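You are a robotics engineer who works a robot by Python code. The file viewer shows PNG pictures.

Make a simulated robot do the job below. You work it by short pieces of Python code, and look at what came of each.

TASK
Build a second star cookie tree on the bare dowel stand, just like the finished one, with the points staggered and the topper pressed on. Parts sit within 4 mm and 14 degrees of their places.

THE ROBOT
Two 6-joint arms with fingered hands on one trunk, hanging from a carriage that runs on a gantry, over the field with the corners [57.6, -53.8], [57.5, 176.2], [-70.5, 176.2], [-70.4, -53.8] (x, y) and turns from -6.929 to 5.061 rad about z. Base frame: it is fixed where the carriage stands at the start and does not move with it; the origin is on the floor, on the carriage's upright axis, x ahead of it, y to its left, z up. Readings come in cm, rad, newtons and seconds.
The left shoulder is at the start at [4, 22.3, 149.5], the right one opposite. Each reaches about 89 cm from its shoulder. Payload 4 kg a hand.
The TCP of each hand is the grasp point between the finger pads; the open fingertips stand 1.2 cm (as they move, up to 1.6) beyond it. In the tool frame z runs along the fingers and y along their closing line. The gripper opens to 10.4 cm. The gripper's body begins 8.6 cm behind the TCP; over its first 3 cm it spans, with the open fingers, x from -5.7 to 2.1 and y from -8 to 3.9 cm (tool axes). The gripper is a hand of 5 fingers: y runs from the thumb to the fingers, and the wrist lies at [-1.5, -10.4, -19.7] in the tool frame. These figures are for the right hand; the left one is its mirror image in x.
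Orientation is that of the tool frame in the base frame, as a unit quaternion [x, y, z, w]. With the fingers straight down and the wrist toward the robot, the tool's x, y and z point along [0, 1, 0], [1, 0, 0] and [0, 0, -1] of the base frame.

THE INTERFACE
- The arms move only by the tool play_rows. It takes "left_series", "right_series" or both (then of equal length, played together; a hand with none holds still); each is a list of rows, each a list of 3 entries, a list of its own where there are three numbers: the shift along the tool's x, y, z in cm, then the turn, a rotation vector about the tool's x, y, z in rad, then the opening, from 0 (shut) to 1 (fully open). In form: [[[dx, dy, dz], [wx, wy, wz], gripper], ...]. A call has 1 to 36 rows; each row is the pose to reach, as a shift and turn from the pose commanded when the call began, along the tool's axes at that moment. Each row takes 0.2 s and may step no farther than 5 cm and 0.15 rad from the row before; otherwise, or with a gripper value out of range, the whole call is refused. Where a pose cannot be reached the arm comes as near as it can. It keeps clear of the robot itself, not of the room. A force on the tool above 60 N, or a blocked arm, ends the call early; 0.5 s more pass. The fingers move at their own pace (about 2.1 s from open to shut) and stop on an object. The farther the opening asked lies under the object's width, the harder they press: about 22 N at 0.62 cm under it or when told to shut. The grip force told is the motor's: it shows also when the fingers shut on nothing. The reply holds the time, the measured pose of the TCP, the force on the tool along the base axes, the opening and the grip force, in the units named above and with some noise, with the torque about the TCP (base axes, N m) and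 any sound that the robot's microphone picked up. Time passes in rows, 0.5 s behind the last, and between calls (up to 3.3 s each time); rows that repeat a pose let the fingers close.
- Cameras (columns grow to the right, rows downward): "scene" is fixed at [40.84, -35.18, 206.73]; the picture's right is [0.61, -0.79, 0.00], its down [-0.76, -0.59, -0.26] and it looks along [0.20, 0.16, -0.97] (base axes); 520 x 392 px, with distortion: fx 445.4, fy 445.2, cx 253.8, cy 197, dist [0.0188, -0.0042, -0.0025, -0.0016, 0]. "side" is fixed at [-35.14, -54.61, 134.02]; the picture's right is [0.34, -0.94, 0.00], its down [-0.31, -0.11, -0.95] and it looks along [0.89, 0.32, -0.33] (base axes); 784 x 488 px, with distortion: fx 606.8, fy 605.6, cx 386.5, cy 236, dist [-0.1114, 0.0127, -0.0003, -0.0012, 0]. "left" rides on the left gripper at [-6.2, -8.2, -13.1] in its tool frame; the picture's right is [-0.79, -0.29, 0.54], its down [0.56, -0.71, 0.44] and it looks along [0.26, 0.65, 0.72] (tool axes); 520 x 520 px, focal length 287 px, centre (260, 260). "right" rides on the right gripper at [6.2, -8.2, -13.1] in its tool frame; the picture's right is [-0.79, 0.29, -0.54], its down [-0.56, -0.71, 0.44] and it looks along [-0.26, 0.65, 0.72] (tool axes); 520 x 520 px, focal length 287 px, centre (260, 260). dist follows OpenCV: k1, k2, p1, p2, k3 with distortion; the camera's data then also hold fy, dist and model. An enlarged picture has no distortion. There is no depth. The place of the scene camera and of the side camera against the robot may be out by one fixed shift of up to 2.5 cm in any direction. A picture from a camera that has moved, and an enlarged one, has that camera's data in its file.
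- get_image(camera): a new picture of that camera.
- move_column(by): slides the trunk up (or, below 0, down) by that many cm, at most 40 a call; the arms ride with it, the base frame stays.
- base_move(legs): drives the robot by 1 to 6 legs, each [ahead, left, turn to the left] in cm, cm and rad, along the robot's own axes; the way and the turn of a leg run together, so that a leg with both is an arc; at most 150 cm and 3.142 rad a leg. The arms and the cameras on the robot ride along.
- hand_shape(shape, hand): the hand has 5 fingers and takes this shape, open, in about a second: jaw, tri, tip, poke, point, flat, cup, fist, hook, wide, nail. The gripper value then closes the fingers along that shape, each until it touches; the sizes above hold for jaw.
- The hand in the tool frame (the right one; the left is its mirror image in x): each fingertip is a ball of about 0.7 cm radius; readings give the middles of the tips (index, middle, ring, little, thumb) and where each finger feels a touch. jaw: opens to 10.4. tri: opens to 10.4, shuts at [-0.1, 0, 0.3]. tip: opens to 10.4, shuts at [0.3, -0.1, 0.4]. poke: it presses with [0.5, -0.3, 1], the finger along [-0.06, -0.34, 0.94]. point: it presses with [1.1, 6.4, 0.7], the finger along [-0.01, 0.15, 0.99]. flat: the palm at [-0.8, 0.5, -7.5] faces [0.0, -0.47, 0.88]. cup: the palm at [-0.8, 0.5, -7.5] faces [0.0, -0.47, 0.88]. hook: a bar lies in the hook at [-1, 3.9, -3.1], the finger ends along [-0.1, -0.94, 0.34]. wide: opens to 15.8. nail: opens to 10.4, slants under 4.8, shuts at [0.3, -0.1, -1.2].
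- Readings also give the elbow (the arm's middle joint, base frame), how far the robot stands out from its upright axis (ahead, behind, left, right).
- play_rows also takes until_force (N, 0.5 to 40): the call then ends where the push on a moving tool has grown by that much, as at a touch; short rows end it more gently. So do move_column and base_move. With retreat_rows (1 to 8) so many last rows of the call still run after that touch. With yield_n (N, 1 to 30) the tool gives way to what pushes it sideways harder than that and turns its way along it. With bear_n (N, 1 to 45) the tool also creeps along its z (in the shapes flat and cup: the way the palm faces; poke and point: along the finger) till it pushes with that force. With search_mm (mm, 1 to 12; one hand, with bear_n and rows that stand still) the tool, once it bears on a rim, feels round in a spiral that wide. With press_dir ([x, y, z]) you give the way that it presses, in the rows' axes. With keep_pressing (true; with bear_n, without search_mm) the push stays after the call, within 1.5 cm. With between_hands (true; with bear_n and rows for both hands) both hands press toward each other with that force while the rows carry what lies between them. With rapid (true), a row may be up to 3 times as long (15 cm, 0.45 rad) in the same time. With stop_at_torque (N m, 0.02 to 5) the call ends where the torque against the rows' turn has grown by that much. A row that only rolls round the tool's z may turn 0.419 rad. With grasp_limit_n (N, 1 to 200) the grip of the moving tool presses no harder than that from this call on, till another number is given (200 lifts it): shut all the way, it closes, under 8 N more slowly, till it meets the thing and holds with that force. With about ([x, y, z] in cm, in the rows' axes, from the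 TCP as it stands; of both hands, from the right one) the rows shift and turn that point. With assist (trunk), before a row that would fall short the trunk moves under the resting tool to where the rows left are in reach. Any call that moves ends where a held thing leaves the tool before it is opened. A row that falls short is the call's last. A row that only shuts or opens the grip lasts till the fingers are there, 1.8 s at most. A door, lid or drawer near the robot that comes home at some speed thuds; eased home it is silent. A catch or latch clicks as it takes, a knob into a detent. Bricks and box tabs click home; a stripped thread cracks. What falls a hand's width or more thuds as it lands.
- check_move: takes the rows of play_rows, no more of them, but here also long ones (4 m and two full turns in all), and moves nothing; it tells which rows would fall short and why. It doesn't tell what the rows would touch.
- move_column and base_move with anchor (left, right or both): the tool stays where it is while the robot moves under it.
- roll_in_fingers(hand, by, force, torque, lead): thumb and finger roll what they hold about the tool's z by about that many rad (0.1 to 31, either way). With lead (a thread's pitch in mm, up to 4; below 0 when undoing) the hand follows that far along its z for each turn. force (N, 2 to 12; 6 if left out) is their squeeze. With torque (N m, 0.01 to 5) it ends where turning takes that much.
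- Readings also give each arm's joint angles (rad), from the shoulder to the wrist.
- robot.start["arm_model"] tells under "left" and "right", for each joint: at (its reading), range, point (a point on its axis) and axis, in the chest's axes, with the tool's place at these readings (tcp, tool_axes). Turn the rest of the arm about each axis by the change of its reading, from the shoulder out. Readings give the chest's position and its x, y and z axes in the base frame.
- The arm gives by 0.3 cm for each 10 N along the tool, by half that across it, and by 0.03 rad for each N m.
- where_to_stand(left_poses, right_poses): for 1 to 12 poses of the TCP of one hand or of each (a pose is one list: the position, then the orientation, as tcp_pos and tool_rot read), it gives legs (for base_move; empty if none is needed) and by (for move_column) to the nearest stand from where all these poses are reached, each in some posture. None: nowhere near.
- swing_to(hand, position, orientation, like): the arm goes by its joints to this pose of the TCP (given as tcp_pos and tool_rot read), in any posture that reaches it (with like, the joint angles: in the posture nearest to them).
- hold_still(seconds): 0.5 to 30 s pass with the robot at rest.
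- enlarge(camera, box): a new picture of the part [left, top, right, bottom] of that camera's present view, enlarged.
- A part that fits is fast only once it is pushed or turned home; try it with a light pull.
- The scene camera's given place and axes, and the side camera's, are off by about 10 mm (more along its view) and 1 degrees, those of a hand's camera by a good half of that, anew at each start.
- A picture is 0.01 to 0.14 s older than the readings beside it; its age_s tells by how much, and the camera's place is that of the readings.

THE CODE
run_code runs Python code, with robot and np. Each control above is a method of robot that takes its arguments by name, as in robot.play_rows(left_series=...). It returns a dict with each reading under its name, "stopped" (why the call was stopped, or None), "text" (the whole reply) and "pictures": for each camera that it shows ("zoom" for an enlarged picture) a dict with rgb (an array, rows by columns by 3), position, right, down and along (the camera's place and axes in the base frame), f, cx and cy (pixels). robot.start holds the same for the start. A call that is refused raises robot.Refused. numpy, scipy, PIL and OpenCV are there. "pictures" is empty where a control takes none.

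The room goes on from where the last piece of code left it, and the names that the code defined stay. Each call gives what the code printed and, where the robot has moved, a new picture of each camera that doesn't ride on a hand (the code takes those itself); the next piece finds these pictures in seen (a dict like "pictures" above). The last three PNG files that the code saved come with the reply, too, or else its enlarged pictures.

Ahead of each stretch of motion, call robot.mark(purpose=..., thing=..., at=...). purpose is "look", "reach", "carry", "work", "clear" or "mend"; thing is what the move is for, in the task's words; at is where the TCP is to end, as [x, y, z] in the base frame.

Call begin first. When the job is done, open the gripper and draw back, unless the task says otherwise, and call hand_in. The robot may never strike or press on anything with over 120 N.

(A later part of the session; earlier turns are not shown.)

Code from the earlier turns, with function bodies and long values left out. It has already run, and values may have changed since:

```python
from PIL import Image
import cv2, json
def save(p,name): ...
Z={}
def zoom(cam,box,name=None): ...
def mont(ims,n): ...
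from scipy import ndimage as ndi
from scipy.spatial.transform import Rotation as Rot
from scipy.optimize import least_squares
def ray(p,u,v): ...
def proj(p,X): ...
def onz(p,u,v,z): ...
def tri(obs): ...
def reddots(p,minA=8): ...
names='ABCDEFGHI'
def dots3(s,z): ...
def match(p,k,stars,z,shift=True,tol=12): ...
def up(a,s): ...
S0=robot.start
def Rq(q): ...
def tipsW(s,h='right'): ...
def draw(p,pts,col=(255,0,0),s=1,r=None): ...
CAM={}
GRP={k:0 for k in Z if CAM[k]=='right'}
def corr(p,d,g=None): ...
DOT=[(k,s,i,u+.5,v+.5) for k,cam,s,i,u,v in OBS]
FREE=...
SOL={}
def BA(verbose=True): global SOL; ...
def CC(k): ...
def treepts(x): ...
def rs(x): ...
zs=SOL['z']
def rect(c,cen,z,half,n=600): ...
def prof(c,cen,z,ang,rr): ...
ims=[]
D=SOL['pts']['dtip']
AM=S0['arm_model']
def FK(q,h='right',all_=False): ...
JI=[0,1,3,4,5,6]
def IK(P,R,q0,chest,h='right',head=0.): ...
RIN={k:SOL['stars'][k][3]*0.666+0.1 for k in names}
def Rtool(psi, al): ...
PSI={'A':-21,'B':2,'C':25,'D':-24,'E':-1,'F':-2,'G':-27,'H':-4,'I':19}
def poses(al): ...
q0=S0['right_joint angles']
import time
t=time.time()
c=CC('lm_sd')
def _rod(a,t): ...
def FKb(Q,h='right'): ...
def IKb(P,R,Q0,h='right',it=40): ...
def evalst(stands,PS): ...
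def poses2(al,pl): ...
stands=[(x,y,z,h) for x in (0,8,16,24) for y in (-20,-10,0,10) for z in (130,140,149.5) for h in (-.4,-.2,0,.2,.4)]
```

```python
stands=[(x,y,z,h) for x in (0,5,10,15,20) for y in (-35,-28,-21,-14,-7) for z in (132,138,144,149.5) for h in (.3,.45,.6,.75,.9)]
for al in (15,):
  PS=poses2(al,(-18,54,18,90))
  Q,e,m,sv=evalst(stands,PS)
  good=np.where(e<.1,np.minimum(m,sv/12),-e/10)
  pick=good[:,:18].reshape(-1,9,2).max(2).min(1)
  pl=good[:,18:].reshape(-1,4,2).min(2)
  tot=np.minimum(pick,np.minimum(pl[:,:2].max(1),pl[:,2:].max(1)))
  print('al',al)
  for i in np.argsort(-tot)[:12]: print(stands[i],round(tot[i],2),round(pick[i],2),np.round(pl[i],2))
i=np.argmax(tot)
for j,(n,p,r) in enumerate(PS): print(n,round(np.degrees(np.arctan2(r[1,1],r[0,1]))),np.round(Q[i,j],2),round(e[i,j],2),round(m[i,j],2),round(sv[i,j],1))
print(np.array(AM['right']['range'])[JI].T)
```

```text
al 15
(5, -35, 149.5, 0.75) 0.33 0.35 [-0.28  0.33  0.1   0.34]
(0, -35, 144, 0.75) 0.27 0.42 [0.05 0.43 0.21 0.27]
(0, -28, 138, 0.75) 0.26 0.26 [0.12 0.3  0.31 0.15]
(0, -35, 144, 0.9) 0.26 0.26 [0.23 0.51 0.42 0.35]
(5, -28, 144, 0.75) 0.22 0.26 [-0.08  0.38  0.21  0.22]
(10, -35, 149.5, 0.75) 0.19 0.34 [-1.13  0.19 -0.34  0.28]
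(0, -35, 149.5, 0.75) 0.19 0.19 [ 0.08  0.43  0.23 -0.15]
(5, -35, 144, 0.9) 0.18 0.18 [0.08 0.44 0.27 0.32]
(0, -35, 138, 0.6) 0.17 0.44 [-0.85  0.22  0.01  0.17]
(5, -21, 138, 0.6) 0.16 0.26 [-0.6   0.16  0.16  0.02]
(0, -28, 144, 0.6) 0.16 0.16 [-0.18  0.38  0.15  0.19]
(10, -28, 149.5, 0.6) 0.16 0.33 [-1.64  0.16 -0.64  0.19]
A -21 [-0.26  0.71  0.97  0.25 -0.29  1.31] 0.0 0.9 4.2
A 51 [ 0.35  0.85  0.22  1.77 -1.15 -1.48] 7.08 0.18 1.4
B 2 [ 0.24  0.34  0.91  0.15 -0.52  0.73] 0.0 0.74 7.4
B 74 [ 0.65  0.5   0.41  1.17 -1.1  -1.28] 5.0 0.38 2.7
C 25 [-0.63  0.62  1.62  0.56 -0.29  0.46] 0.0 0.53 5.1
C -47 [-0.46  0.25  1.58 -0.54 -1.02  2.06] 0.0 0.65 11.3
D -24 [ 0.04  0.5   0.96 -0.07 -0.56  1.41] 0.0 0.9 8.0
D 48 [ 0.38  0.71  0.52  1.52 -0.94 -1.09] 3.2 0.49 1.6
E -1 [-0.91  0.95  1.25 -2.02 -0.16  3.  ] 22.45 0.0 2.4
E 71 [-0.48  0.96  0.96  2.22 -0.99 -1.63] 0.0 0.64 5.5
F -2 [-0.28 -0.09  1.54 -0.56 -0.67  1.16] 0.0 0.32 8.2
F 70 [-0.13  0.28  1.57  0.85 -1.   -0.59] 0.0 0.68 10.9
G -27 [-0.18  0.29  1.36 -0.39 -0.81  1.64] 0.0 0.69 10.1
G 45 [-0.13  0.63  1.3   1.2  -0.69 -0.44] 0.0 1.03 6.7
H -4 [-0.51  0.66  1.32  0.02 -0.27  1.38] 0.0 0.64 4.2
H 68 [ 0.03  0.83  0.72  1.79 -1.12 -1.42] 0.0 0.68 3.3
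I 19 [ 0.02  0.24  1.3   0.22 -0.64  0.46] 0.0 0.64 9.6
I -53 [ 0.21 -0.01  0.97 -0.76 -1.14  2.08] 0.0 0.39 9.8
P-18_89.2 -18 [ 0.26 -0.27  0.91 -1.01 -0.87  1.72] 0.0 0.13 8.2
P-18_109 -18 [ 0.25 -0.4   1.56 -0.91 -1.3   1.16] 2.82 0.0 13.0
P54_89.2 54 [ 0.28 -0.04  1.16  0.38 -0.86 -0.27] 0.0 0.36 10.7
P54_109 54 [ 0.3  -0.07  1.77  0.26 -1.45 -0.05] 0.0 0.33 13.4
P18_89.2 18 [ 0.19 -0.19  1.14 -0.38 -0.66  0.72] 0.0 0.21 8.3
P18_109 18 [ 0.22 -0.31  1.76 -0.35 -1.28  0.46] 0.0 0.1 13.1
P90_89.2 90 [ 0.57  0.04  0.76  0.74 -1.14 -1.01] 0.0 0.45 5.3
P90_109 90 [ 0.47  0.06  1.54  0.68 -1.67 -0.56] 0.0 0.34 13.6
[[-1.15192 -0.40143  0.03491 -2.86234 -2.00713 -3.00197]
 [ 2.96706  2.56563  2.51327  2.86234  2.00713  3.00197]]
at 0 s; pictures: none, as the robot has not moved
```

```python
PSI={'A':-21,'B':2,'C':-47,'D':-24,'E':-1,'F':-2,'G':-27,'H':-4,'I':19}
def poses3(al):
    out=[]
    for k in names:
        s=SOL['stars'][k]
        out.append((k,[s[0],s[1]-1,87.3],Rtool(PSI[k],al)))
    out.append(('C2',[56,-50.7,87.3],Rtool(25,al)))
    out.append(('T',[53.8,-37.6,90],Rtool(0,0)))
    out.append(('T2',[57.5,-8.75,110],Rtool(0,0)))
    for ps in (54,18,-18):
        for z in (89.2,108): out.append((f'P{ps}_{z}',[58,-10,z],Rtool(ps,al)))
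    return out
stands=[(x,y,z,h) for x in (-4,0,4,8,12) for y in (-50,-45,-40,-35,-30) for z in (140,145,149.5) for h in (.7,.8,.9,1.0,1.1,1.2)]
PS=poses3(12)
Q,e,m,sv=evalst(stands,PS)
good=np.where(e<.1,np.minimum(m,sv/12),-e/10)
tot=good[:,[0,1,2,3,4,5,6,7,8,10,11,12,13,14,15]].min(1)
print([n for n,_,_ in PS])
for i in np.argsort(-tot)[:10]: print(stands[i],round(tot[i],2),np.round(good[i],2))
print()
for i in [i for i in np.argsort(-tot) if stands[i][2]>149][:6]: print(stands[i],round(tot[i],2),np.round(good[i],2))
Z['w_sc']=zoom('scene',[400,250,520,392]);Z['w_sd']=zoom('side',[640,120,784,460]);Z['w_r']=zoom('right',[320,320,520,520])
for k,c in (('w_sc','scene'),('w_sd','side'),('w_r','right')): CAM[k]=c
Image.fromarray(mont([np.pad(Z['w_sd']['rgb'],((0,32),(0,0),(0,0))),Z['w_sc']['rgb'],Z['w_r']['rgb']],2)).save('m3.png')
```

```text
['A', 'B', 'C', 'D', 'E', 'F', 'G', 'H', 'I', 'C2', 'T', 'T2', 'P54_89.2', 'P54_108', 'P18_89.2', 'P18_108', 'P-18_89.2', 'P-18_108']
(-4, -45, 145, 0.9) 0.19 [0.52 0.21 0.71 0.55 0.19 0.42 0.77 0.61 0.71 0.6  0.57 0.22 0.48 0.5
 0.36 0.34 0.28 0.23]
(0, -50, 149.5, 1.0) 0.19 [ 0.56  0.19  0.63  0.59  0.27  0.37  0.7   0.59  0.67  0.57  0.48  0.22
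  0.23  0.48  0.3   0.33 -0.74  0.23]
(-4, -50, 145, 1.0) 0.17 [ 0.57  0.2   0.64  0.59  0.17  0.44  0.79  0.65  0.74  0.59  0.58  0.29
  0.33  0.56  0.41  0.4  -0.17  0.29]
(0, -50, 149.5, 1.1) 0.17 [0.49 0.44 0.7  0.66 0.17 0.45 0.79 0.49 0.73 0.37 0.57 0.33 0.5  0.62
 0.44 0.45 0.08 0.33]
(4, -50, 149.5, 1.0) 0.15 [ 0.63  0.6   0.55  0.79  0.22  0.3   0.65  0.59  0.62  0.55  0.4   0.15
  0.41  0.41  0.3   0.24 -0.13  0.15]
(0, -45, 149.5, 0.9) 0.15 [ 0.49  0.23  0.64  0.55  0.15  0.35  0.69  0.55  0.64  0.57  0.47  0.15
  0.43  0.43  0.32  0.26 -0.03  0.16]
(0, -45, 145, 0.9) 0.13 [0.6  0.67 0.67 0.81 0.13 0.34 0.73 0.6  0.67 0.54 0.48 0.14 0.43 0.43
 0.3  0.25 0.22 0.15]
(4, -50, 149.5, 1.1) 0.12 [0.55 0.69 0.62 0.84 0.12 0.37 0.74 0.45 0.71 0.36 0.48 0.25 0.5  0.55
 0.38 0.36 0.31 0.25]
(0, -50, 145, 0.9) 0.12 [ 0.73  0.5   0.57  0.77  0.26  0.27  0.64  0.73  0.59  0.67  0.39  0.12
  0.37  0.36  0.27  0.21 -0.37  0.12]
(0, -50, 145, 1.0) 0.11 [0.65 0.66 0.62 0.83 0.11 0.36 0.74 0.55 0.7  0.52 0.49 0.22 0.47 0.49
 0.35 0.32 0.28 0.22]

(0, -50, 149.5, 1.0) 0.19 [ 0.56  0.19  0.63  0.59  0.27  0.37  0.7   0.59  0.67  0.57  0.48  0.22
  0.23  0.48  0.3   0.33 -0.74  0.23]
(0, -50, 149.5, 1.1) 0.17 [0.49 0.44 0.7  0.66 0.17 0.45 0.79 0.49 0.73 0.37 0.57 0.33 0.5  0.62
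 0.44 0.45 0.08 0.33]
(4, -50, 149.5, 1.0) 0.15 [ 0.63  0.6   0.55  0.79  0.22  0.3   0.65  0.59  0.62  0.55  0.4   0.15
  0.41  0.41  0.3   0.24 -0.13  0.15]
(0, -45, 149.5, 0.9) 0.15 [ 0.49  0.23  0.64  0.55  0.15  0.35  0.69  0.55  0.64  0.57  0.47  0.15
  0.43  0.43  0.32  0.26 -0.03  0.16]
(4, -50, 149.5, 1.1) 0.12 [0.55 0.69 0.62 0.84 0.12 0.37 0.74 0.45 0.71 0.36 0.48 0.25 0.5  0.55
 0.38 0.36 0.31 0.25]
(8, -50, 149.5, 1.1) 0.09 [0.45 0.77 0.53 0.9  0.09 0.28 0.67 0.39 0.65 0.35 0.38 0.16 0.44 0.45
 0.32 0.26 0.25 0.17]
at 0 s; pictures: m3.png
```

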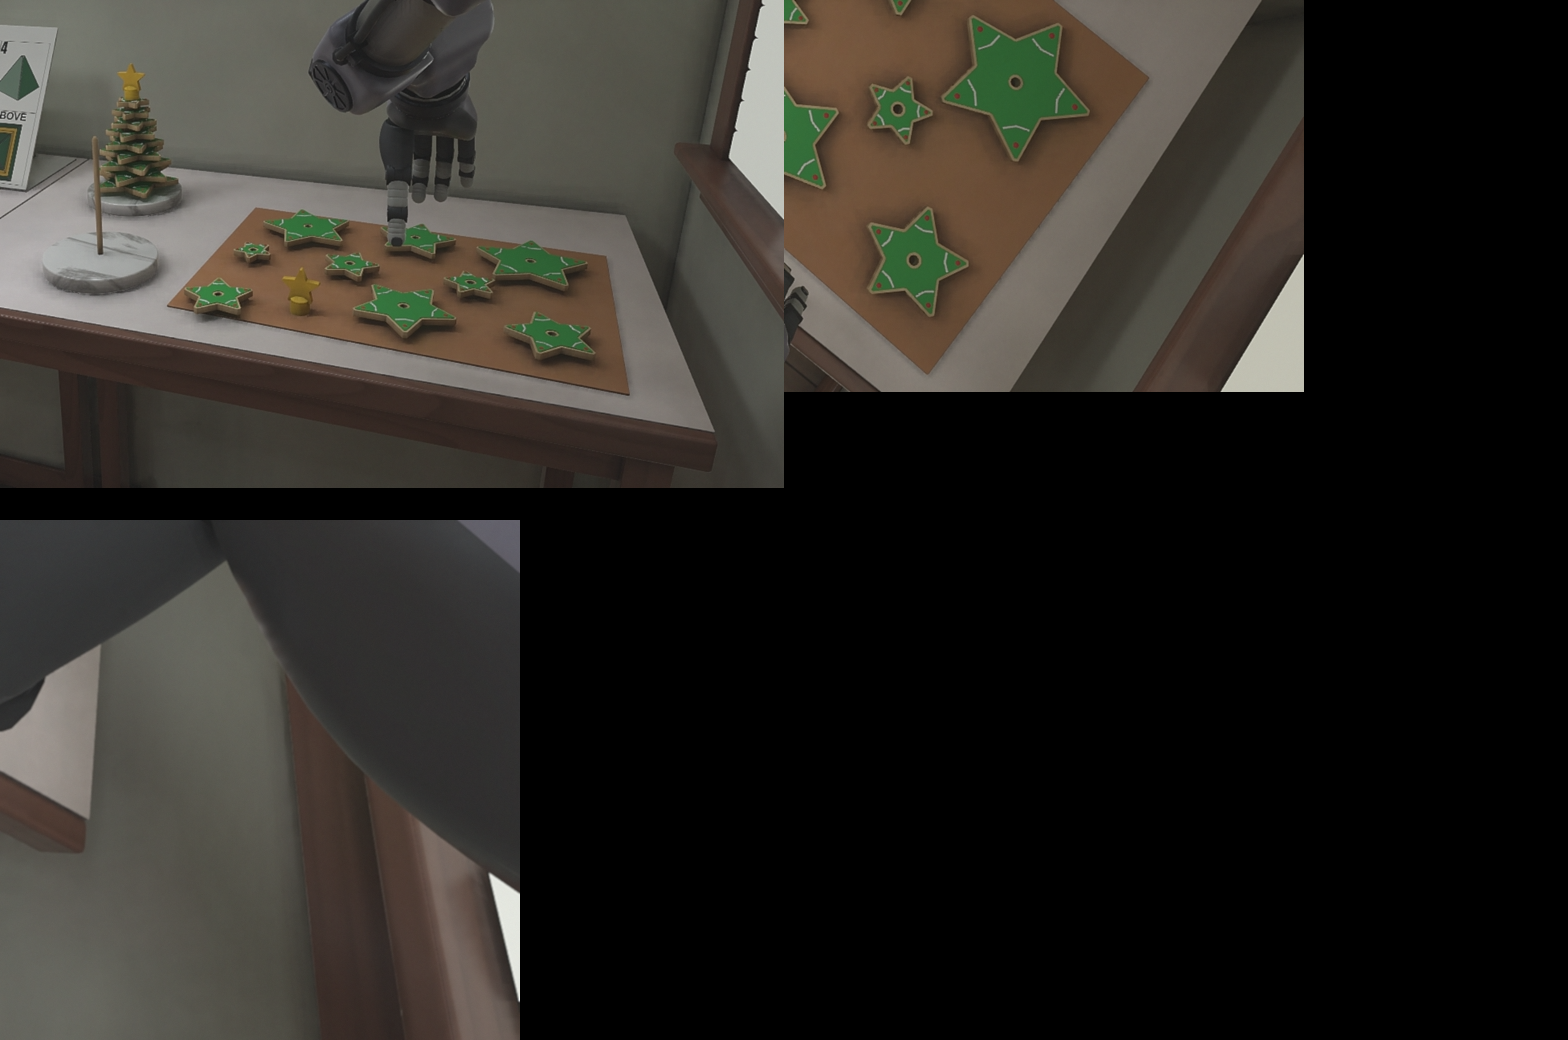

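```python
def plane(c,a,b):
    n=np.cross(ray(c,*a),ray(c,*b)); return n/np.linalg.norm(n),c['position']
def hit(c,uv,pl):
    d=ray(c,*uv);return c['position']+d*((pl[1]-c['position'])@pl[0])/(d@pl[0])
cs,cd,cr=CC('w_sc'),CC('w_sd'),CC('w_r')
pl=plane(cs,(351,392),(520,122))
print('sill edge',hit(cd,(676,150),pl),hit(cd,(730,225),pl),hit(cd,(783,305),pl))
print('sill edge from hand cam',hit(cr,(362,775-520),pl),hit(cr,(395,519),pl))
pl2=plane(cs,(436,392),(520,252))
print('window',hit(cd,(730,160),pl2),hit(cd,(783,228),pl2))
print('table corners',onz(cd,626,215,85.8),onz(cd,715,432,85.8),onz(cd,0,310,85.8))
for u,v in ((683,235),(670,295),(712,60)):
    d=ray(cd,u,v); print('room corner if x=97:',cd['position']+d*(97-cd['position'][0])/d[0])
```

```text
sill edge [ 90.36075112 -82.85750068 100.51261626] [ 60.40187996 -82.57041146 100.98838849] [ 43.10375652 -82.86247217 100.23176759]
sill edge from hand cam [ 46.75152703 -83.2945387   99.27927709] [ 37.04390694 -83.41847504  98.94469707]
window [ 82.54111171 -87.41743864 101.93431234] [ 63.14761848 -88.30347327 100.29952113]
table corners [102.19838167 -80.24840137  85.8       ] [ 43.74818216 -80.21951917  85.8       ] [42.8164419  -1.77236555 85.8       ]
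room corner if x=97: [ 97.         -87.39955276  85.43204701]
room corner if x=97: [ 97.         -87.26667628  75.25271932]
room corner if x=97: [ 97.         -86.66217769 112.26965601]
at 0 s; pictures: none, as the robot has not moved
```

```python
def evalst2(stands,PS):
    P=np.array([p for n,p,r in PS],float);R=np.array([r for n,p,r in PS])
    st=np.array(stands,float);Rh=Rot.from_rotvec(np.outer(st[:,3],[0,0,1])).as_matrix()
    Pl=np.einsum('sji,spj->spi',Rh,P[None]-st[:,None,:3]).reshape(-1,3);Rl=np.einsum('sji,pjk->spik',Rh,R).reshape(-1,3,3)
    Q,e,m,sv,ps=IKb(Pl,Rl,np.tile([0.1,0.4,1.4,0.,-0.9,0.9],(len(Pl),1)),it=60)
    sh=(len(st),len(PS))
    W=np.einsum('sij,spkj->spki',Rh,ps.reshape(*sh,6,3))+st[:,None,None,:3]
    return Q.reshape(*sh,6),e.reshape(sh),m.reshape(sh),sv.reshape(sh),W
PSI={'A':-21,'B':2,'C':-47,'D':-24,'E':-1,'F':-2,'G':-27,'H':-4,'I':19}
def poses4(al):
    out=[]
    for k in names:
        s=SOL['stars'][k]
        out.append((k,[s[0],s[1]-1,87.3],Rtool(PSI[k],al)))
    out.append(('T',[53.8,-37.6,89],Rtool(0,20)))
    out.append(('T2',[57.5,-8.75,108.5],Rtool(0,20)))
    for ps in (54,18):
        for z in (89.2,108): out.append((f'P{ps}_{z}',[58.3,-10,z],Rtool(ps,al)))
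    out.append(('E2',[54.8,-67,87.3],Rtool(-73,al)))
    out.append(('C2',[56,-50.7,87.3],Rtool(25,al)))
    return out
PS=poses4(15)
stands=[(x,y,z,h) for x in (-4,0,3,6) for y in (-44,-40,-36,-32,-28) for z in (138,142,146,149.5) for h in (.65,.75,.85,.95,1.05)]
Q,e,m,sv,W=evalst2(stands,PS)
good=np.where(e<.1,np.minimum(m,sv/12),-e/10)
tot=good[:,[0,1,2,3,5,6,7,8,9,10,11,12,13,14]].min(1)
print([n for n,_,_ in PS])
for zz in (138,142,146,149.5):
  for i in [i for i in np.argsort(-tot) if stands[i][2]==zz][:4]: print(stands[i],round(tot[i],2),np.round(good[i],2).tolist(),'elbow y',np.round(W[i,[0,4,15],2,1]),'q6 A,E',np.round(Q[i,[0,4],4],2))
```

```text
['A', 'B', 'C', 'D', 'E', 'F', 'G', 'H', 'I', 'T', 'T2', 'P54_89.2', 'P54_108', 'P18_89.2', 'P18_108', 'E2', 'C2']
(-4, -40, 138, 0.85) 0.26 [0.44, 0.72, 0.61, 0.78, -1.65, 0.48, 0.87, 0.3, 0.83, 0.57, 0.26, 0.53, 0.45, 0.38, 0.37, 0.2, 0.18] elbow y [-74. -77. -80.] q6 A,E [-0.49 -0.63]
(-4, -32, 138, 0.75) 0.25 [0.38, 0.68, 0.66, 0.69, -2.68, 0.57, 0.95, 0.27, 0.88, 0.56, 0.25, 0.55, 0.39, 0.39, 0.38, 0.17, 0.12] elbow y [-67. -70. -75.] q6 A,E [-0.47 -0.35]
(-4, -44, 138, 0.85) 0.21 [0.54, 0.69, 0.57, 0.82, -1.19, 0.4, 0.81, 0.49, 0.75, 0.61, 0.21, 0.47, 0.49, 0.33, 0.31, 0.38, 0.44] elbow y [-77. -81. -81.] q6 A,E [-0.6  -0.58]
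(-4, -28, 138, 0.65) 0.2 [0.37, 0.61, 0.71, 0.62, -0.3, 0.56, 0.93, 0.39, 0.84, 0.59, 0.2, 0.5, 0.35, 0.34, 0.32, 0.39, 0.26] elbow y [-62. -74. -73.] q6 A,E [-0.55  0.12]
(-4, -44, 142, 0.95) 0.34 [0.44, 0.59, 0.67, 0.72, -0.97, 0.5, 0.9, 0.41, 0.84, 0.7, 0.34, 0.57, 0.58, 0.43, 0.44, 0.27, 0.33] elbow y [-74. -81. -80.] q6 A,E [-0.43 -0.4 ]
(-4, -36, 142, 0.85) 0.3 [0.34, 0.57, 0.66, 0.63, -2.14, 0.56, 0.95, 0.3, 0.84, 0.68, 0.33, 0.59, 0.52, 0.43, 0.44, 0.28, 0.23] elbow y [-68. -75. -76.] q6 A,E [-0.38 -0.35]
(-4, -40, 142, 0.85) 0.27 [0.44, 0.55, 0.73, 0.68, -1.51, 0.47, 0.86, 0.45, 0.79, 0.7, 0.27, 0.52, 0.54, 0.38, 0.37, 0.39, 0.4] elbow y [-71. -80. -78.] q6 A,E [-0.45 -0.29]
(-4, -32, 142, 0.75) 0.26 [0.32, 0.5, 0.72, 0.56, -0.37, 0.55, 0.91, 0.37, 0.83, 0.69, 0.26, 0.54, 0.48, 0.39, 0.38, 0.43, 0.31] elbow y [-63. -75. -73.] q6 A,E [-0.43  0.12]
(-4, -44, 146, 0.95) 0.29 [0.38, 0.29, 0.78, 0.55, -0.9, 0.49, 0.84, 0.43, 0.74, 0.75, 0.34, 0.51, 0.62, 0.43, 0.44, 0.37, 0.41] elbow y [-71. -82. -77.] q6 A,E [-0.37 -0.22]
(-4, -40, 146, 0.95) 0.28 [0.28, 0.38, 0.69, 0.53, -2.21, 0.56, 0.91, 0.28, 0.71, 0.7, 0.4, 0.62, 0.66, 0.48, 0.51, 0.29, 0.25] elbow y [-67. -78. -75.] q6 A,E [-0.29 -0.25]
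(3, -44, 146, 1.05) 0.27 [0.34, 0.74, 0.56, 0.82, -0.89, 0.43, 0.8, 0.27, 0.83, 0.58, 0.3, 0.57, 0.62, 0.42, 0.42, 0.16, 0.06] elbow y [-76. -81. -79.] q6 A,E [-0.32 -0.43]
(0, -44, 146, 1.05) 0.26 [0.32, 0.64, 0.6, 0.75, -1.16, 0.5, 0.86, 0.26, 0.8, 0.62, 0.38, 0.62, 0.66, 0.47, 0.5, 0.16, -0.03] elbow y [-74. -81. -78.] q6 A,E [-0.28 -0.38]
(0, -44, 149.5, 0.95) 0.26 [0.36, 0.41, 0.69, 0.62, -0.92, 0.42, 0.76, 0.36, 0.7, 0.64, 0.26, 0.51, 0.55, 0.38, 0.36, 0.37, 0.4] elbow y [-71. -82. -76.] q6 A,E [-0.3  -0.21]
(0, -36, 149.5, 0.85) 0.23 [0.23, 0.39, 0.7, 0.52, -2.87, 0.46, 0.81, 0.25, 0.68, 0.69, 0.24, 0.52, 0.57, 0.37, 0.36, 0.4, 0.31] elbow y [-64. -77. -72.] q6 A,E [-0.24 -0.17]
(6, -44, 149.5, 1.05) 0.23 [0.28, 0.67, 0.57, 0.76, -1.03, 0.37, 0.76, 0.26, 0.74, 0.59, 0.23, 0.51, 0.57, 0.37, 0.34, 0.2, 0.07] elbow y [-75. -82. -77.] q6 A,E [-0.29 -0.37]
(3, -44, 149.5, 1.05) 0.21 [0.25, 0.6, 0.61, 0.72, -1.23, 0.43, 0.81, 0.21, 0.72, 0.63, 0.31, 0.56, 0.64, 0.42, 0.42, 0.21, -0.05] elbow y [-73. -81. -77.] q6 A,E [-0.24 -0.34]
at 0 s; pictures: none, as the robot has not moved
```

```python
sA=SOL['stars']['A']
robot.mark(purpose='reach',thing='largest star cookie',at=[74,-66,87.6])
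S=robot.hand_shape(shape='tip',hand='right')
print(S['text'])
Z['hR2']=zoom('side',[490,200,640,310]); CAM['hR2']='side'
Z['r1']=robot.get_image(camera='right')['pictures']['right']; CAM['r1']='right'
Image.fromarray(draw(CC('hR2'),tipsW(S),r=.75)).save('m1.png')
Image.fromarray(draw(CC('r1'),tipsW(S),r=.75,s=2)).save('m2.png')
```

```text
clock: 0.9
left_tcp_pos: [59.21, 42.46, 112.97]
left_tool_rot: [0.707, 0.707, 0.001, 0.0]
left_force: [1.1, -0.2, -1.0]
left_ft_torque: [0.03, 0.02, -0.03]
left_grip_width: 10.34
left_grasp_force: 0.1
left_shape: jaw
left_fingertips: [[-1.16, 5.77, 0.26], [0.99, 5.85, 0.42], [3.07, 5.92, 0.0], [5.46, 5.53, -1.83], [-0.04, -5.88, 0.27]]
left_joint angles: [0.422, 0.429, 0.0, 1.583, 0.428, -1.36, 0.005]
left_elbow: [19.67, 36.53, 122.08]
right_tcp_pos: [39.34, -49.94, 106.45]
right_tool_rot: [0.707, 0.708, 0.0, 0.0]
right_force: [-0.4, 0.7, 0.8]
right_ft_torque: [-0.03, 0.01, 0.02]
right_grip_width: 9.9
right_grasp_force: 0.0
right_shape: tip
right_fingertips: [[1.11, 5.7, 0.36], [-0.9, -0.45, -4.25], [-2.61, -0.69, -5.28], [-4.25, -1.13, -5.65], [-0.05, -5.93, 0.18]]
right_joint angles: [-0.691, 1.304, 0.0, 1.948, 0.496, -0.49, 0.853]
right_elbow: [0.57, -55.51, 140.75]
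trunk travel left (down, up): [-74.8, 5.2]
robot x, y, heading: [-0.1, -0.19, 0.002]
stands out: [66.8, 9.4, 48.7, 62.8]
chest position: [-0.04, -0.06, 149.46]
chest axes: [[1.0, 0.0, 0.0], [0.0, 1.0, 0.0], [0.0, 0.0, 1.0]]
at 1 s; pictures: scene, side, m1.png, m2.png
```

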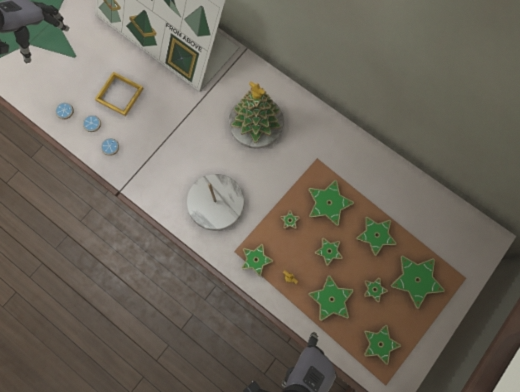

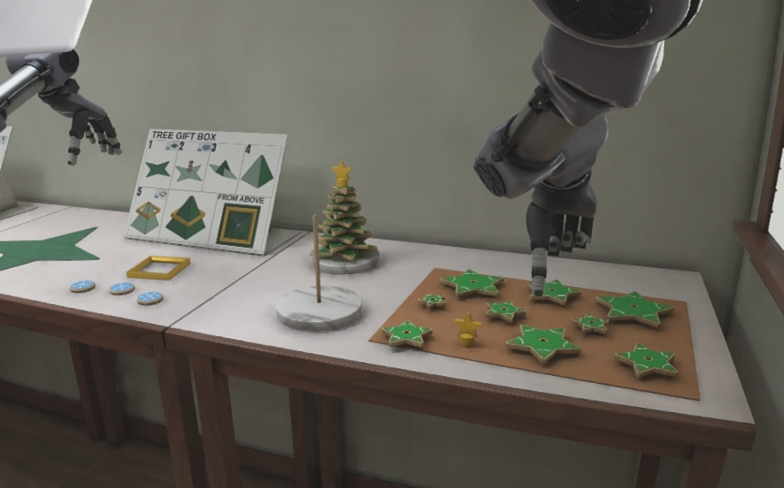

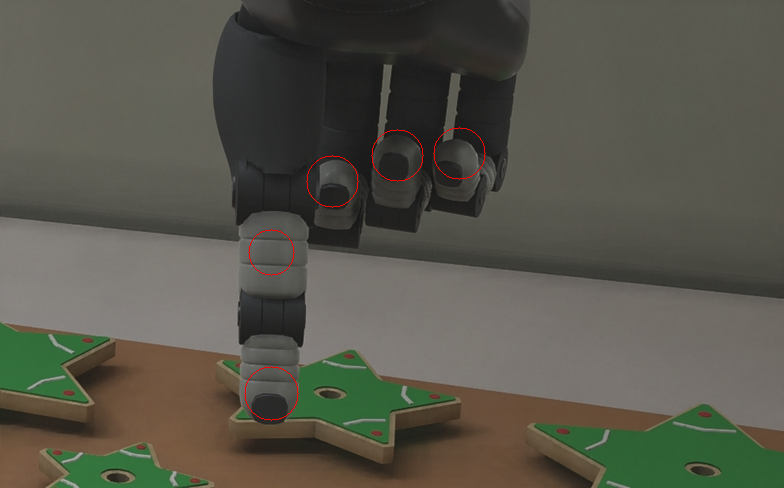

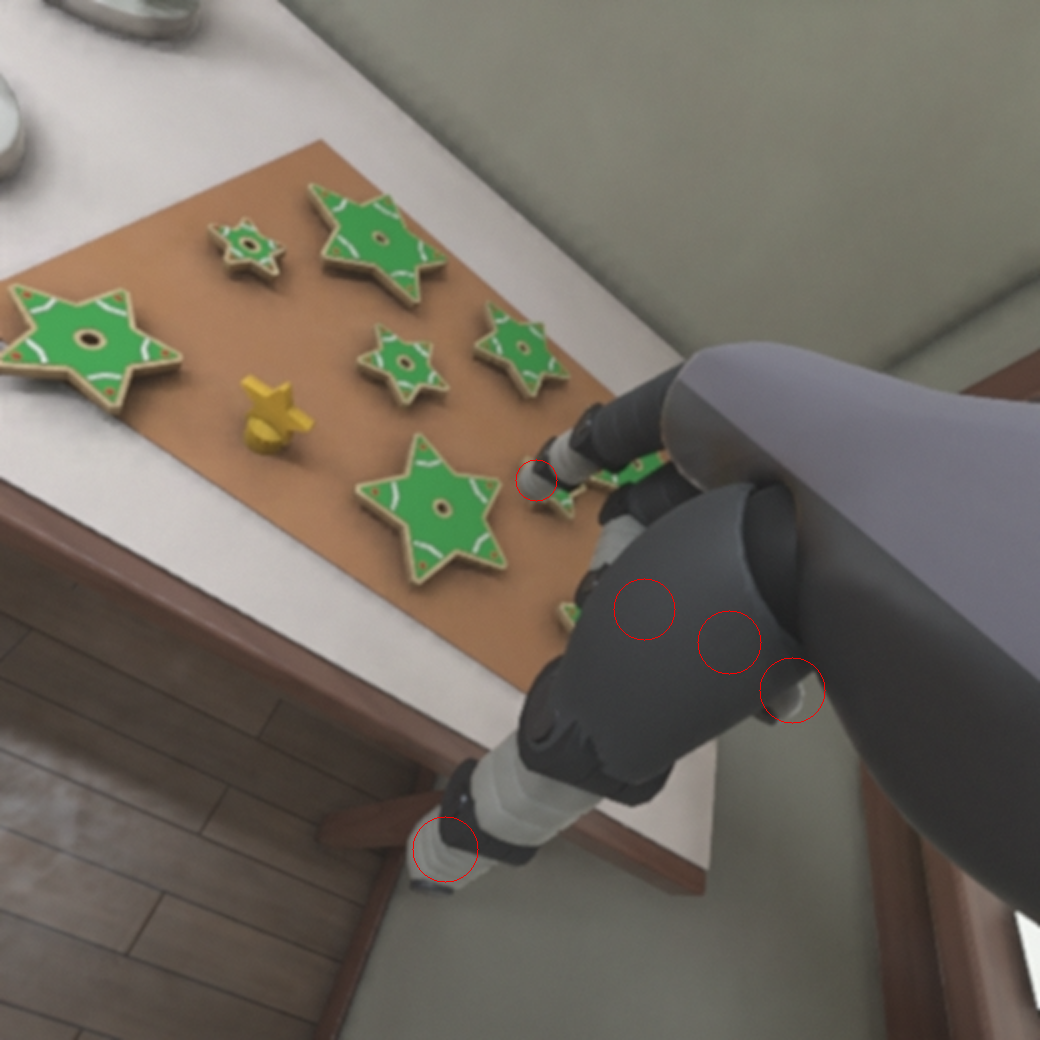

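```python
PSI={'A':-21,'B':2,'C':-47,'D':-24,'E':-73,'F':-2,'G':-27,'H':-4,'I':-17}
def poses5(al):
    out=[]
    for k in names:
        s=SOL['stars'][k]
        out.append((k,[s[0]-.5,s[1]-1.5,87.6],Rtool(PSI[k]-5,al)))
    out.append(('T',[53.8,-37.6,89],Rtool(0,15)))
    out.append(('T2',[57.5,-8.75,108.5],Rtool(0,15)))
    for ps in (-18,18,54):
        for z in (89.5,108): out.append((f'P{ps}_{z}',[57.8,-10.5,z],Rtool(ps-5,al)))
    out.append(('Aup',[74,-65,97],Rtool(-26,al)))
    out.append(('Eup',[54,-66,97],Rtool(-78,al)))
    return out
PS=poses5(12)
stands=[(x,y,z,h) for x in (-3,0,2,4) for y in (-42,-39,-36,-33) for z in (146,149.5) for h in (.8,.85,.9,.95,1.0)]
Q,e,m,sv,W=evalst2(stands,PS)
good=np.where(e<.1,np.minimum(m,sv/12),-e/10)
tot=good.min(1)
print([n for n,_,_ in PS])
for zz in (146,149.5):
  for i in [i for i in np.argsort(-tot) if stands[i][2]==zz][:6]: print(stands[i],round(tot[i],2),np.round(good[i],2).tolist(),'elbow y',np.round(W[i,[0,4,17,18],2,1]))
```

```text
['A', 'B', 'C', 'D', 'E', 'F', 'G', 'H', 'I', 'T', 'T2', 'P-18_89.5', 'P-18_108', 'P18_89.5', 'P18_108', 'P54_89.5', 'P54_108', 'Aup', 'Eup']
(-3, -42, 146, 0.85) 0.17 [0.55, 0.41, 0.7, 0.59, 0.48, 0.38, 0.74, 0.64, 0.55, 0.65, 0.21, 0.24, 0.17, 0.32, 0.28, 0.44, 0.45, 0.53, 0.24] elbow y [-70. -76. -77. -81.]
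(-3, -39, 146, 0.8) 0.15 [0.49, 0.41, 0.74, 0.55, 0.52, 0.39, 0.75, 0.61, 0.55, 0.66, 0.19, 0.23, 0.15, 0.3, 0.26, 0.43, 0.44, 0.56, 0.27] elbow y [-67. -74. -75. -79.]
(-3, -42, 146, 0.8) 0.13 [0.57, 0.27, 0.67, 0.53, 0.57, 0.34, 0.69, 0.69, 0.51, 0.59, 0.16, 0.21, 0.13, 0.28, 0.22, 0.39, 0.39, 0.64, 0.34] elbow y [-69. -75. -76. -80.]
(0, -42, 146, 0.85) 0.11 [0.62, 0.69, 0.67, 0.78, 0.45, 0.32, 0.71, 0.63, 0.52, 0.59, 0.15, 0.2, 0.11, 0.27, 0.21, 0.4, 0.4, 0.43, 0.2] elbow y [-73. -77. -79. -81.]
(0, -39, 146, 0.8) 0.08 [0.57, 0.69, 0.7, 0.76, 0.48, 0.33, 0.72, 0.62, 0.52, 0.61, 0.12, 0.18, 0.08, 0.26, 0.19, 0.39, 0.38, 0.47, 0.21] elbow y [-70. -75. -77. -80.]
(2, -42, 146, 0.85) 0.07 [0.65, 0.75, 0.64, 0.88, 0.43, 0.28, 0.69, 0.57, 0.49, 0.55, 0.1, 0.17, 0.07, 0.24, 0.16, 0.37, 0.35, 0.32, 0.2] elbow y [-74. -77. -80. -82.]
(0, -42, 149.5, 0.9) 0.18 [0.5, 0.49, 0.68, 0.62, 0.41, 0.37, 0.73, 0.53, 0.56, 0.61, 0.21, 0.25, 0.18, 0.33, 0.28, 0.45, 0.46, 0.54, 0.23] elbow y [-70. -75. -77. -80.]
(0, -33, 149.5, 0.8) 0.15 [0.29, 0.51, 0.72, 0.54, 0.45, 0.44, 0.8, 0.36, 0.6, 0.72, 0.21, 0.25, 0.16, 0.33, 0.29, 0.47, 0.51, 0.45, 0.15] elbow y [-62. -70. -71. -75.]
(0, -39, 149.5, 0.85) 0.15 [0.44, 0.5, 0.7, 0.59, 0.44, 0.38, 0.74, 0.49, 0.55, 0.63, 0.19, 0.24, 0.15, 0.31, 0.26, 0.44, 0.45, 0.54, 0.25] elbow y [-67. -73. -75. -79.]
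(-3, -39, 149.5, 0.9) 0.14 [0.31, 0.18, 0.79, 0.37, 0.41, 0.47, 0.81, 0.42, 0.63, 0.73, 0.31, 0.32, 0.26, 0.4, 0.39, 0.52, 0.58, 0.48, 0.14] elbow y [-64. -72. -73. -78.]
(-3, -36, 149.5, 0.85) 0.14 [0.22, 0.14, 0.79, 0.28, 0.46, 0.48, 0.81, 0.39, 0.63, 0.74, 0.29, 0.3, 0.24, 0.39, 0.37, 0.52, 0.57, 0.47, 0.18] elbow y [-60. -71. -71. -76.]
(2, -42, 149.5, 0.9) 0.13 [0.53, 0.64, 0.65, 0.74, 0.39, 0.34, 0.71, 0.53, 0.53, 0.57, 0.17, 0.22, 0.13, 0.3, 0.23, 0.42, 0.42, 0.45, 0.23] elbow y [-72. -75. -78. -80.]
at 1 s; pictures: none, as the robot has not moved
```

```python
th=0.8; d=np.array([0.,-34.])
v=(th/2)/np.sin(th/2)*np.array([[np.cos(th/2),np.sin(th/2)],[-np.sin(th/2),np.cos(th/2)]])@d
print(v)
robot.mark(purpose='reach',thing='largest star cookie',at=[74,-66,87.6])
S=robot.base_move(legs=[[float(v[0]),float(v[1]),th]])
print(S['text'])
Z['r2']=robot.get_image(camera='right')['pictures']['right']; CAM['r2']='right'
Image.fromarray(draw(CC('r2'),np.concatenate([dots3(SOL['stars'][k],SOL['z']) for k in names]),s=2)).save('m2.png')
```

```text
[-13.6        -32.16702491]
clock: 3.5
left_tcp_pos: [10.68, 38.03, 113.13]
left_tool_rot: [0.375, 0.927, -0.001, 0.0]
left_force: [0.5, 0.3, -0.4]
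left_ft_torque: [-0.01, 0.01, -0.02]
left_grip_width: 10.38
left_grasp_force: 0.0
left_shape: jaw
left_fingertips: [[-1.16, 5.77, 0.26], [0.99, 5.85, 0.42], [3.07, 5.92, 0.0], [5.46, 5.53, -1.83], [-0.04, -5.88, 0.27]]
left_joint angles: [0.422, 0.429, 0.0, 1.583, 0.428, -1.358, 0.005]
left_elbow: [-12.94, 5.37, 122.03]
right_tcp_pos: [63.08, -40.69, 106.5]
right_tool_rot: [0.375, 0.927, 0.0, 0.0]
right_force: [-0.1, 0.4, -1.3]
right_ft_torque: [-0.02, -0.01, -0.06]
right_grip_width: 10.41
right_grasp_force: 0.0
right_shape: tip
right_fingertips: [[1.15, 5.83, 0.33], [-1.04, -0.41, -4.69], [-2.6, -0.69, -5.48], [-4.3, -0.97, -6.16], [-0.03, -5.98, 0.24]]
right_joint angles: [-0.691, 1.306, 0.0, 1.948, 0.497, -0.49, 0.852]
right_elbow: [40.39, -72.36, 140.73]
trunk travel left (down, up): [-74.8, 5.2]
robot x, y, heading: [0.05, -33.76, 0.803]
stands out: [66.9, 9.4, 48.7, 62.8]
chest position: [0.02, -34.01, 149.56]
chest axes: [[0.6959, 0.7181, 0.0001], [-0.7181, 0.6959, 0.0001], [0.0001, -0.0002, 1.0]]
at 4 s; pictures: scene, side, m2.png
```

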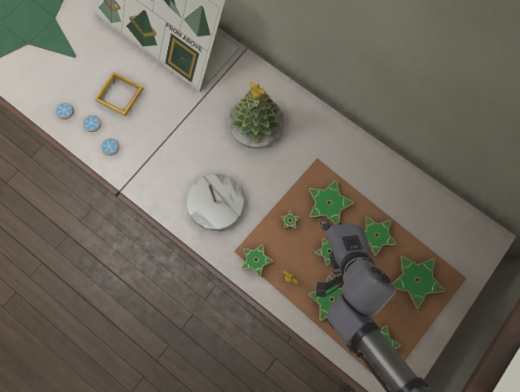

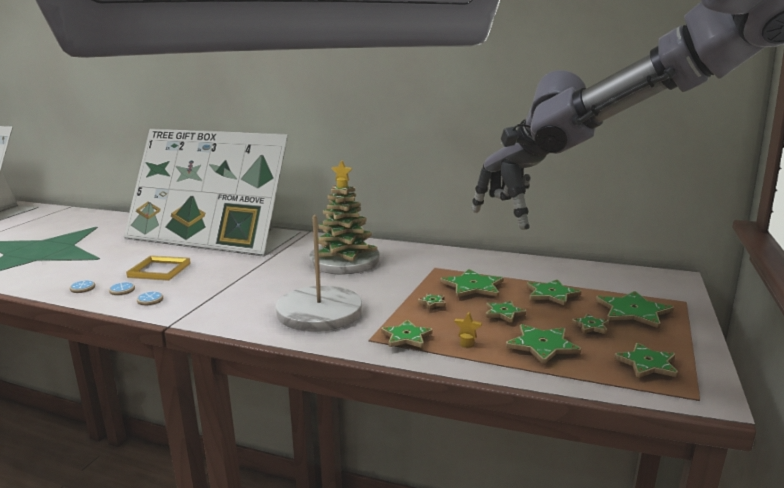

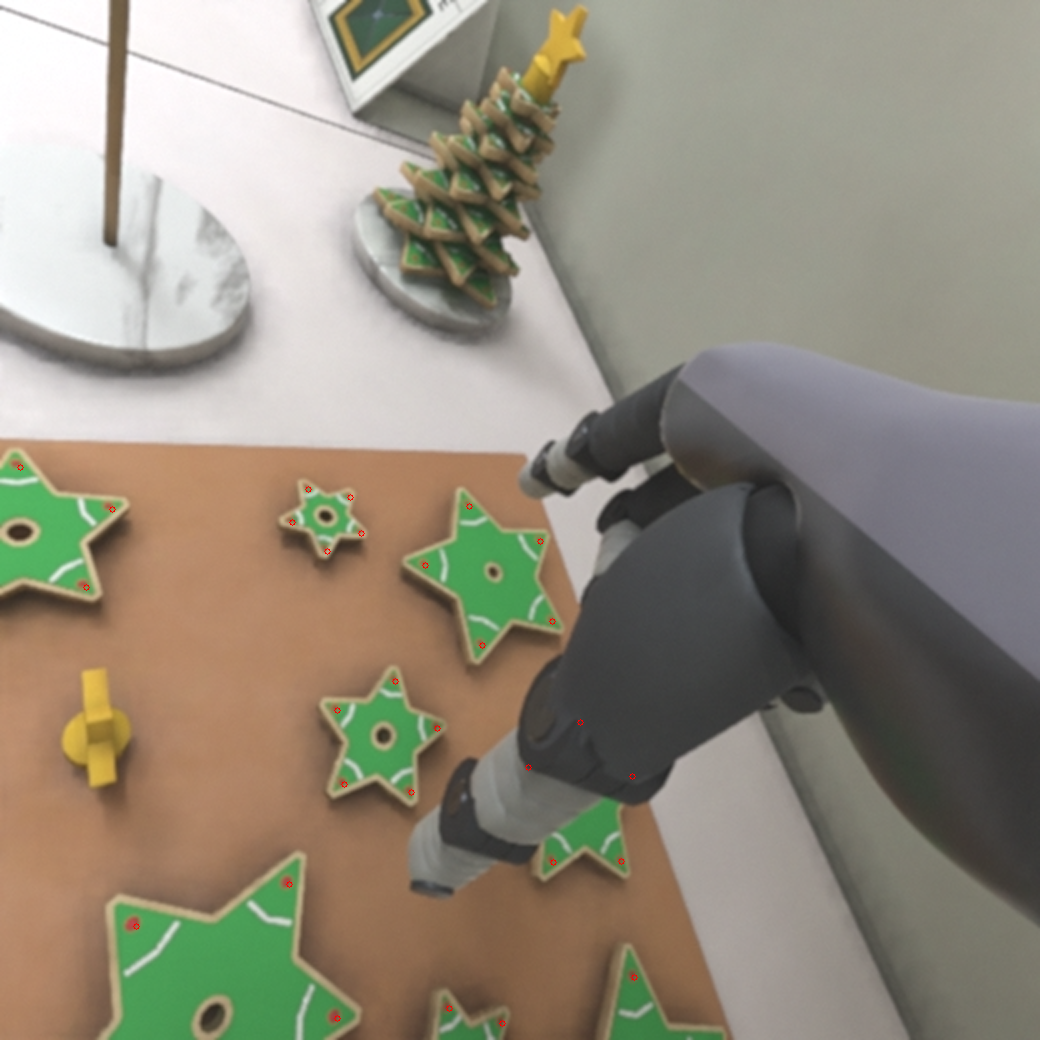

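```python
onmat=set(names); ng=[0]
def tiles(tag,centres,half=50):
    ps=[]
    for j,(u,v) in enumerate(centres):
        u=float(np.clip(u,half,520-half)); v=float(np.clip(v,half,520-half))
        ps.append(zoom('right',[int(u-half),int(v-half),int(u+half),int(v+half)]))
    return ps
def avgpose(ps):
    pos=np.mean([p['position'] for p in ps],0)
    B=np.mean([np.stack([p['right'],p['down'],p['along']],1) for p in ps],0)
    U,_,Vt=np.linalg.svd(B);B=U@Vt
    sd=np.std([p['position'] for p in ps],0)
    for p in ps: p['position']=pos; p['right'],p['down'],p['along']=B.T
    return sd
def snap(tag,extra=()):
    ng[0]+=1
    full=robot.get_image(camera='right')['pictures']['right']; Z[tag]=full; CAM[tag]='right'
    c=CC(tag); want=[]
    for k in onmat:
        for i,X in enumerate(dots3(SOL['stars'][k],SOL['z'])):
            if (X-c['position'])@c['along']>3:
                q=proj(c,X)
                if 5<q[0]<515 and 5<q[1]<515: want.append((k,i,q,X))
    cen=[];rest=list(want)
    while rest:
        Q_=np.array([w[2] for w in rest]); best=None
        for w in rest:
            near=np.abs(Q_-w[2]).max(1)<60; m_=(Q_[near].min(0)+Q_[near].max(0))/2
            ins=np.abs(Q_-m_).max(1)<54
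            if best is None or ins.sum()>best[0]: best=(ins.sum(),m_,ins)
        if best[0]==0: best=(1,rest[0][2],np.arange(len(rest))==0)
        cen.append(best[1]); rest=[w for w,b in zip(rest,best[2]) if not b]
    ps=tiles(tag,cen,62); ex=tiles(tag,[proj(c,X) for X in extra],44)
    sd=avgpose(ps+ex+[full]); n=0; done=set(); errs=[]
    for j,p in enumerate(ex): Z[f'{tag}x{j}']=p; CAM[f'{tag}x{j}']='right'; GRP[f'{tag}x{j}']=ng[0]
    GRP[tag]=ng[0]
    for j,p in enumerate(ps):
        key=f'{tag}_{j}'; Z[key]=p; CAM[key]='right'; GRP[key]=ng[0]; d=reddots(p); cc=CC(key)
        if not len(d): continue
        for k,i,_,X in want:
            if (k,i) in done: continue
            q=proj(cc,X); D=np.linalg.norm(d[:,:2]+.5-q,axis=1); dist=(X-cc['position'])@cc['along']
            if D.min()*dist/cc['f']<0.4:
                DOT.append((key,k,i,d[D.argmin(),0]+.5,d[D.argmin(),1]+.5)); done.add((k,i)); errs.append(D.min()*dist/cc['f'])
    print(tag,'tiles',len(ps),'dots',len(done),'pose sd',np.round(sd,3),'mean err cm',round(np.mean(errs),3) if errs else None)
snap('r2',extra=[SOL['pts']['dbase'],[53.8,-37.6,89]])
BA()
Image.fromarray(mont([draw(CC('r2x0'),[SOL['pts']['dbase'],SOL['pts']['dbase']+[0,0,4]],r=.39),Z['r2x1']['rgb']],2)).save('m1.png')
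```

```text
r2 tiles 9 dots 26 pose sd [0. 0. 0.] mean err cm 0.213
{'scA': 0.1, 'sdA': 0.1, 'scB': 0.1, 'sdB': 0.3, 'r0B': 0.1, 'scC': 0.1, 'sdC': 0.1, 'r0C': 0.1, 'scD': 0.1, 'sdD': 0.7, 'r0D': 0.1, 'scE': 0.1, 'sdE': 0.1, 'scF': 0.2, 'sdF': 0.1, 'r0F': 0.1, 'scG': 0.1, 'sdG': 0.1, 'r0G': 0.1, 'scH': 0.1, 'sdH': 0.2, 'scI': 0.1, 'sdI': 0.2, 'r0I': 0.3, 'r2_0': 0.1, 'r2_1': 0.2, 'r2_2': 0.1, 'r2_3': 0.1, 'r2_4': 0.1, 'r2_7': 0.1, 'r2_8': 0.2, 'known': 0.4, 'Ff1': 0.6, 'Ff2': 1.2, 'Ff3': 0.3, 'Ff4': 0.4, 'Fc1': 0.3, 'Fc2': 0.5, 'Fc3': 0.3, 'Fdtip': 0.0, 'Fdbase': 0.2, 'prior': 0.6}
scene [-0.21 -0.22 -1.17] [-0.46  0.13 -0.39] +- [0.27 0.31 0.15]
side [ 0.32 -1.23 -0.44] [0.52 0.09 0.49] +- [0.16 0.1  0.15]
right [ 0.07  0.18 -0.32] [-0.35  0.27  0.08] +- [0.08 0.07 0.1 ]
left [ 0.27  0.49 -0.28] [-0.36  0.39  0.26] +- [0.16 0.16 0.19]
z 87.96 +- 0.1 xy sd [0.13 0.1 ]
A [ 74.23 -64.69] -3.0 5.917
B [ 76.82 -33.79] 20.0 5.454
C [ 55.98 -49.73] -29.0 4.989
D [ 77.53 -49.34] -5.9 4.53
E [ 54.63 -66.17] 17.0 4.064
F [ 51.82 -27.61] 15.9 3.598
G [ 65.9  -41.74] -8.9 3.134
H [ 65.11 -57.21] 14.0 2.672
I [ 66.09 -28.24] -34.9 2.215
dtip [ 57.47  -8.77 104.96]
dbase [57.42 -8.81 88.18]
at 4 s; pictures: m1.png
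```

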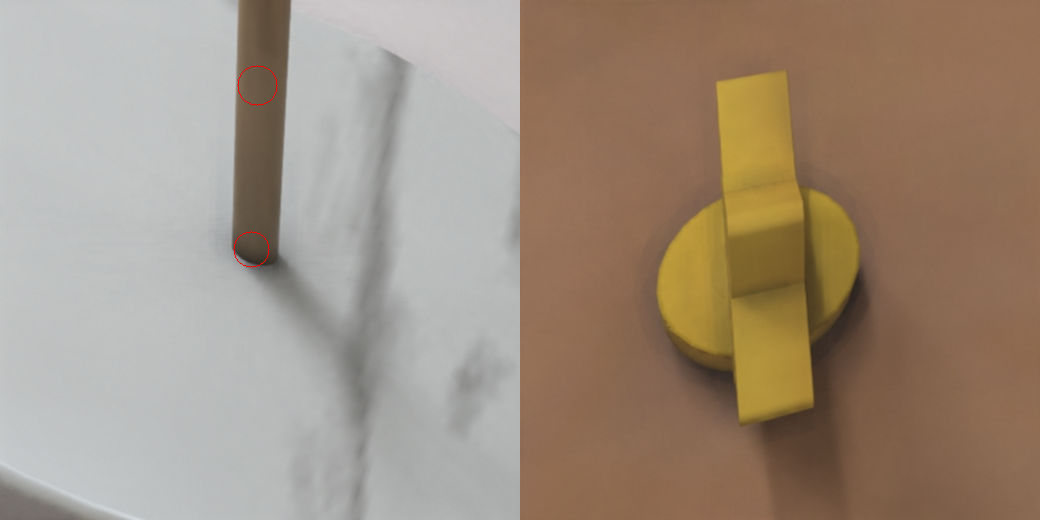

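```python
FREE['dbase'].append(('r2x0',256,251))
from scipy.spatial.transform import Slerp
TIPS=[(11.87,np.array([1.15,5.83,.33]),np.array([-.03,-5.98,.24])),(1.6,np.array([.6,.7,.4]),np.array([0,-.8,.3]))]
def note_tips(S):
    f=np.array(S['right_fingertips']); TIPS.append((np.linalg.norm(f[0]-f[4]),f[0],f[4]))
def tips_at(d):
    ds=np.array([t[0] for t in TIPS]); A=np.array([np.r_[t[1],t[2]] for t in TIPS])
    deg=min(2,len(set(np.round(ds)))-1)
    w=1/(0.6+np.abs(ds-d))
    v=np.array([np.polyval(np.polyfit(ds,A[:,j],deg,w=w),d) for j in range(6)])
    return v[:3],v[3:]
def grasp_pose(k,psi_want,al=12,depth=0.45,side=1):
    s=SOL['stars'][k]; rb=RIN[k]+0.78
    base=np.degrees(s[2])-90*side
    psi=base+72*np.round((psi_want-base)/72); p=np.radians(psi)
    u=np.array([np.cos(p),np.sin(p),0]); l=np.array([-np.sin(p),np.cos(p),0])
    M=np.array([s[0],s[1],SOL['z']-.13-depth])-side*l*rb*np.cos(np.radians(72))
    ch=2*rb*np.sin(np.radians(72))
    ti,tt=tips_at(ch); ut=(ti-tt)/np.linalg.norm(ti-tt)
    n=np.array([np.sin(np.radians(al)),0,-np.cos(np.radians(al))]); n-=ut*(n@ut); n/=np.linalg.norm(n)
    R=np.stack([u,l,[0,0,1]],1)@np.stack([ut,np.cross(n,ut),n],1).T
    return M-R@((ti+tt)/2),R,ch,psi
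def cur():
    return np.array(S['right_tcp_pos']),Rq(S['right_tool_rot'])
def bez(cp,t):
    cp=[np.array(c,float) for c in cp]
    while len(cp)>1: cp=[(1-t)*a+t*b for a,b in zip(cp,cp[1:])]
    return cp[0]
def mkpath(cp,R0,R1,g0,g1,vmax=4.0,wmax=.13,rot=(0,1),grip=(0,1),nmin=2):
    ts=np.linspace(0,1,300); C=np.array([bez(cp,t) for t in ts]); L=np.r_[0,np.cumsum(np.linalg.norm(np.diff(C,axis=0),axis=1))]
    rv=Rot.from_matrix(R0.T@R1).as_rotvec()
    for n in range(nmin,37):
        tt=np.arange(n+1)/n; s=0.25*tt+0.75*(tt*tt*(3-2*tt))
        P=np.stack([np.interp(s*L[-1],L,C[:,j]) for j in range(3)],1) if L[-1]>1e-6 else np.tile(C[0],(n+1,1))
        fr=np.clip((s-rot[0])/(rot[1]-rot[0]),0,1)
        if np.linalg.norm(np.diff(P,axis=0),axis=1).max()<=vmax and np.diff(fr).max()*np.linalg.norm(rv)<=wmax: break
    fg=np.clip((s-grip[0])/(grip[1]-grip[0]),0,1)
    return [(P[i],R0@Rot.from_rotvec(rv*fr[i]).as_matrix(),g0+(g1-g0)*fg[i]) for i in range(1,n+1)]
def torows(path,P0=None,R0=None):
    if P0 is None: P0,R0=cur()
    return [[(R0.T@(P-P0)).round(4).tolist(),Rot.from_matrix(R0.T@R).as_rotvec().round(5).tolist(),float(round(g,4))] for P,R,g in path]
def sim(path):
    ch=np.array(S['chest position']); Rh=np.array(S['chest axes']).T; q=np.array(S['right_joint angles'])[JI][None]; out=[]
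    for P,R,g in path:
        q2,e,m,sv,ps=IKb((Rh.T@(P-ch))[None],(Rh.T@R)[None],q,it=25)
        out.append([e[0],m[0],sv[0],(Rh@ps[0,2]+ch)[1],np.abs(q2-q).max()]); q=q2
    o=np.array(out); print('rows',len(path),'err %.2f margin %.2f sv %.1f elbow y %.1f max dq %.2f'%(o[:,0].max(),o[:,1].min(),o[:,2].min(),o[:,3].min(),o[:,4].max()))
def brief():
    print('t',S['clock'],'stopped',S['stopped'],'tcp',S['right_tcp_pos'],'F',S['right_force'],'w',S['right_grip_width'],'gf',S['right_grasp_force'],'tips',S['right_fingertips'][0],S['right_fingertips'][4],'chest z',S['chest position'][2])
    for ln in S['text'].split('\n'):
        key=ln.split(':')[0]
        if key not in S0 and key not in ('stopped',): print('  >',ln)
def play(path,**kw):
    global S
    S=robot.play_rows(right_series=torows(path),**kw); brief()
    P,R=cur(); print('  miss',np.round(P-path[-1][0],2),np.round(np.degrees(Rot.from_matrix(R@path[-1][1].T).as_rotvec()),2))
Pg,Rg,ch,psi=grasp_pose('A',-21); print(Pg,ch,psi)
P,R=cur(); Pa=Pg+[0,0,5]
pa=mkpath([P,(P+Pa)/2+[2,0,-1],Pa+[0,0,3],Pa],R,Rg,1,.93,rot=(0,.9))
sim(pa); print(robot.check_move(right_series=torows(pa))['text'])
```

```text
[ 73.5075725  -66.60000531  87.57135832] 9.180840355312782 -20.990557575200555
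rows 16 err 0.00 margin 0.42 sv 1.0 elbow y -73.3 max dq 0.11
every row is in reach
right fingertips at the last pose, as now bent (base frame): [[79.1, -68.2, 92.4], [72.2, -68.1, 96.9], [71.2, -69.5, 97.4], [70.1, -70.9, 97.8], [68.1, -63.8, 92.4]]
at 4 s; pictures: scene, side
```

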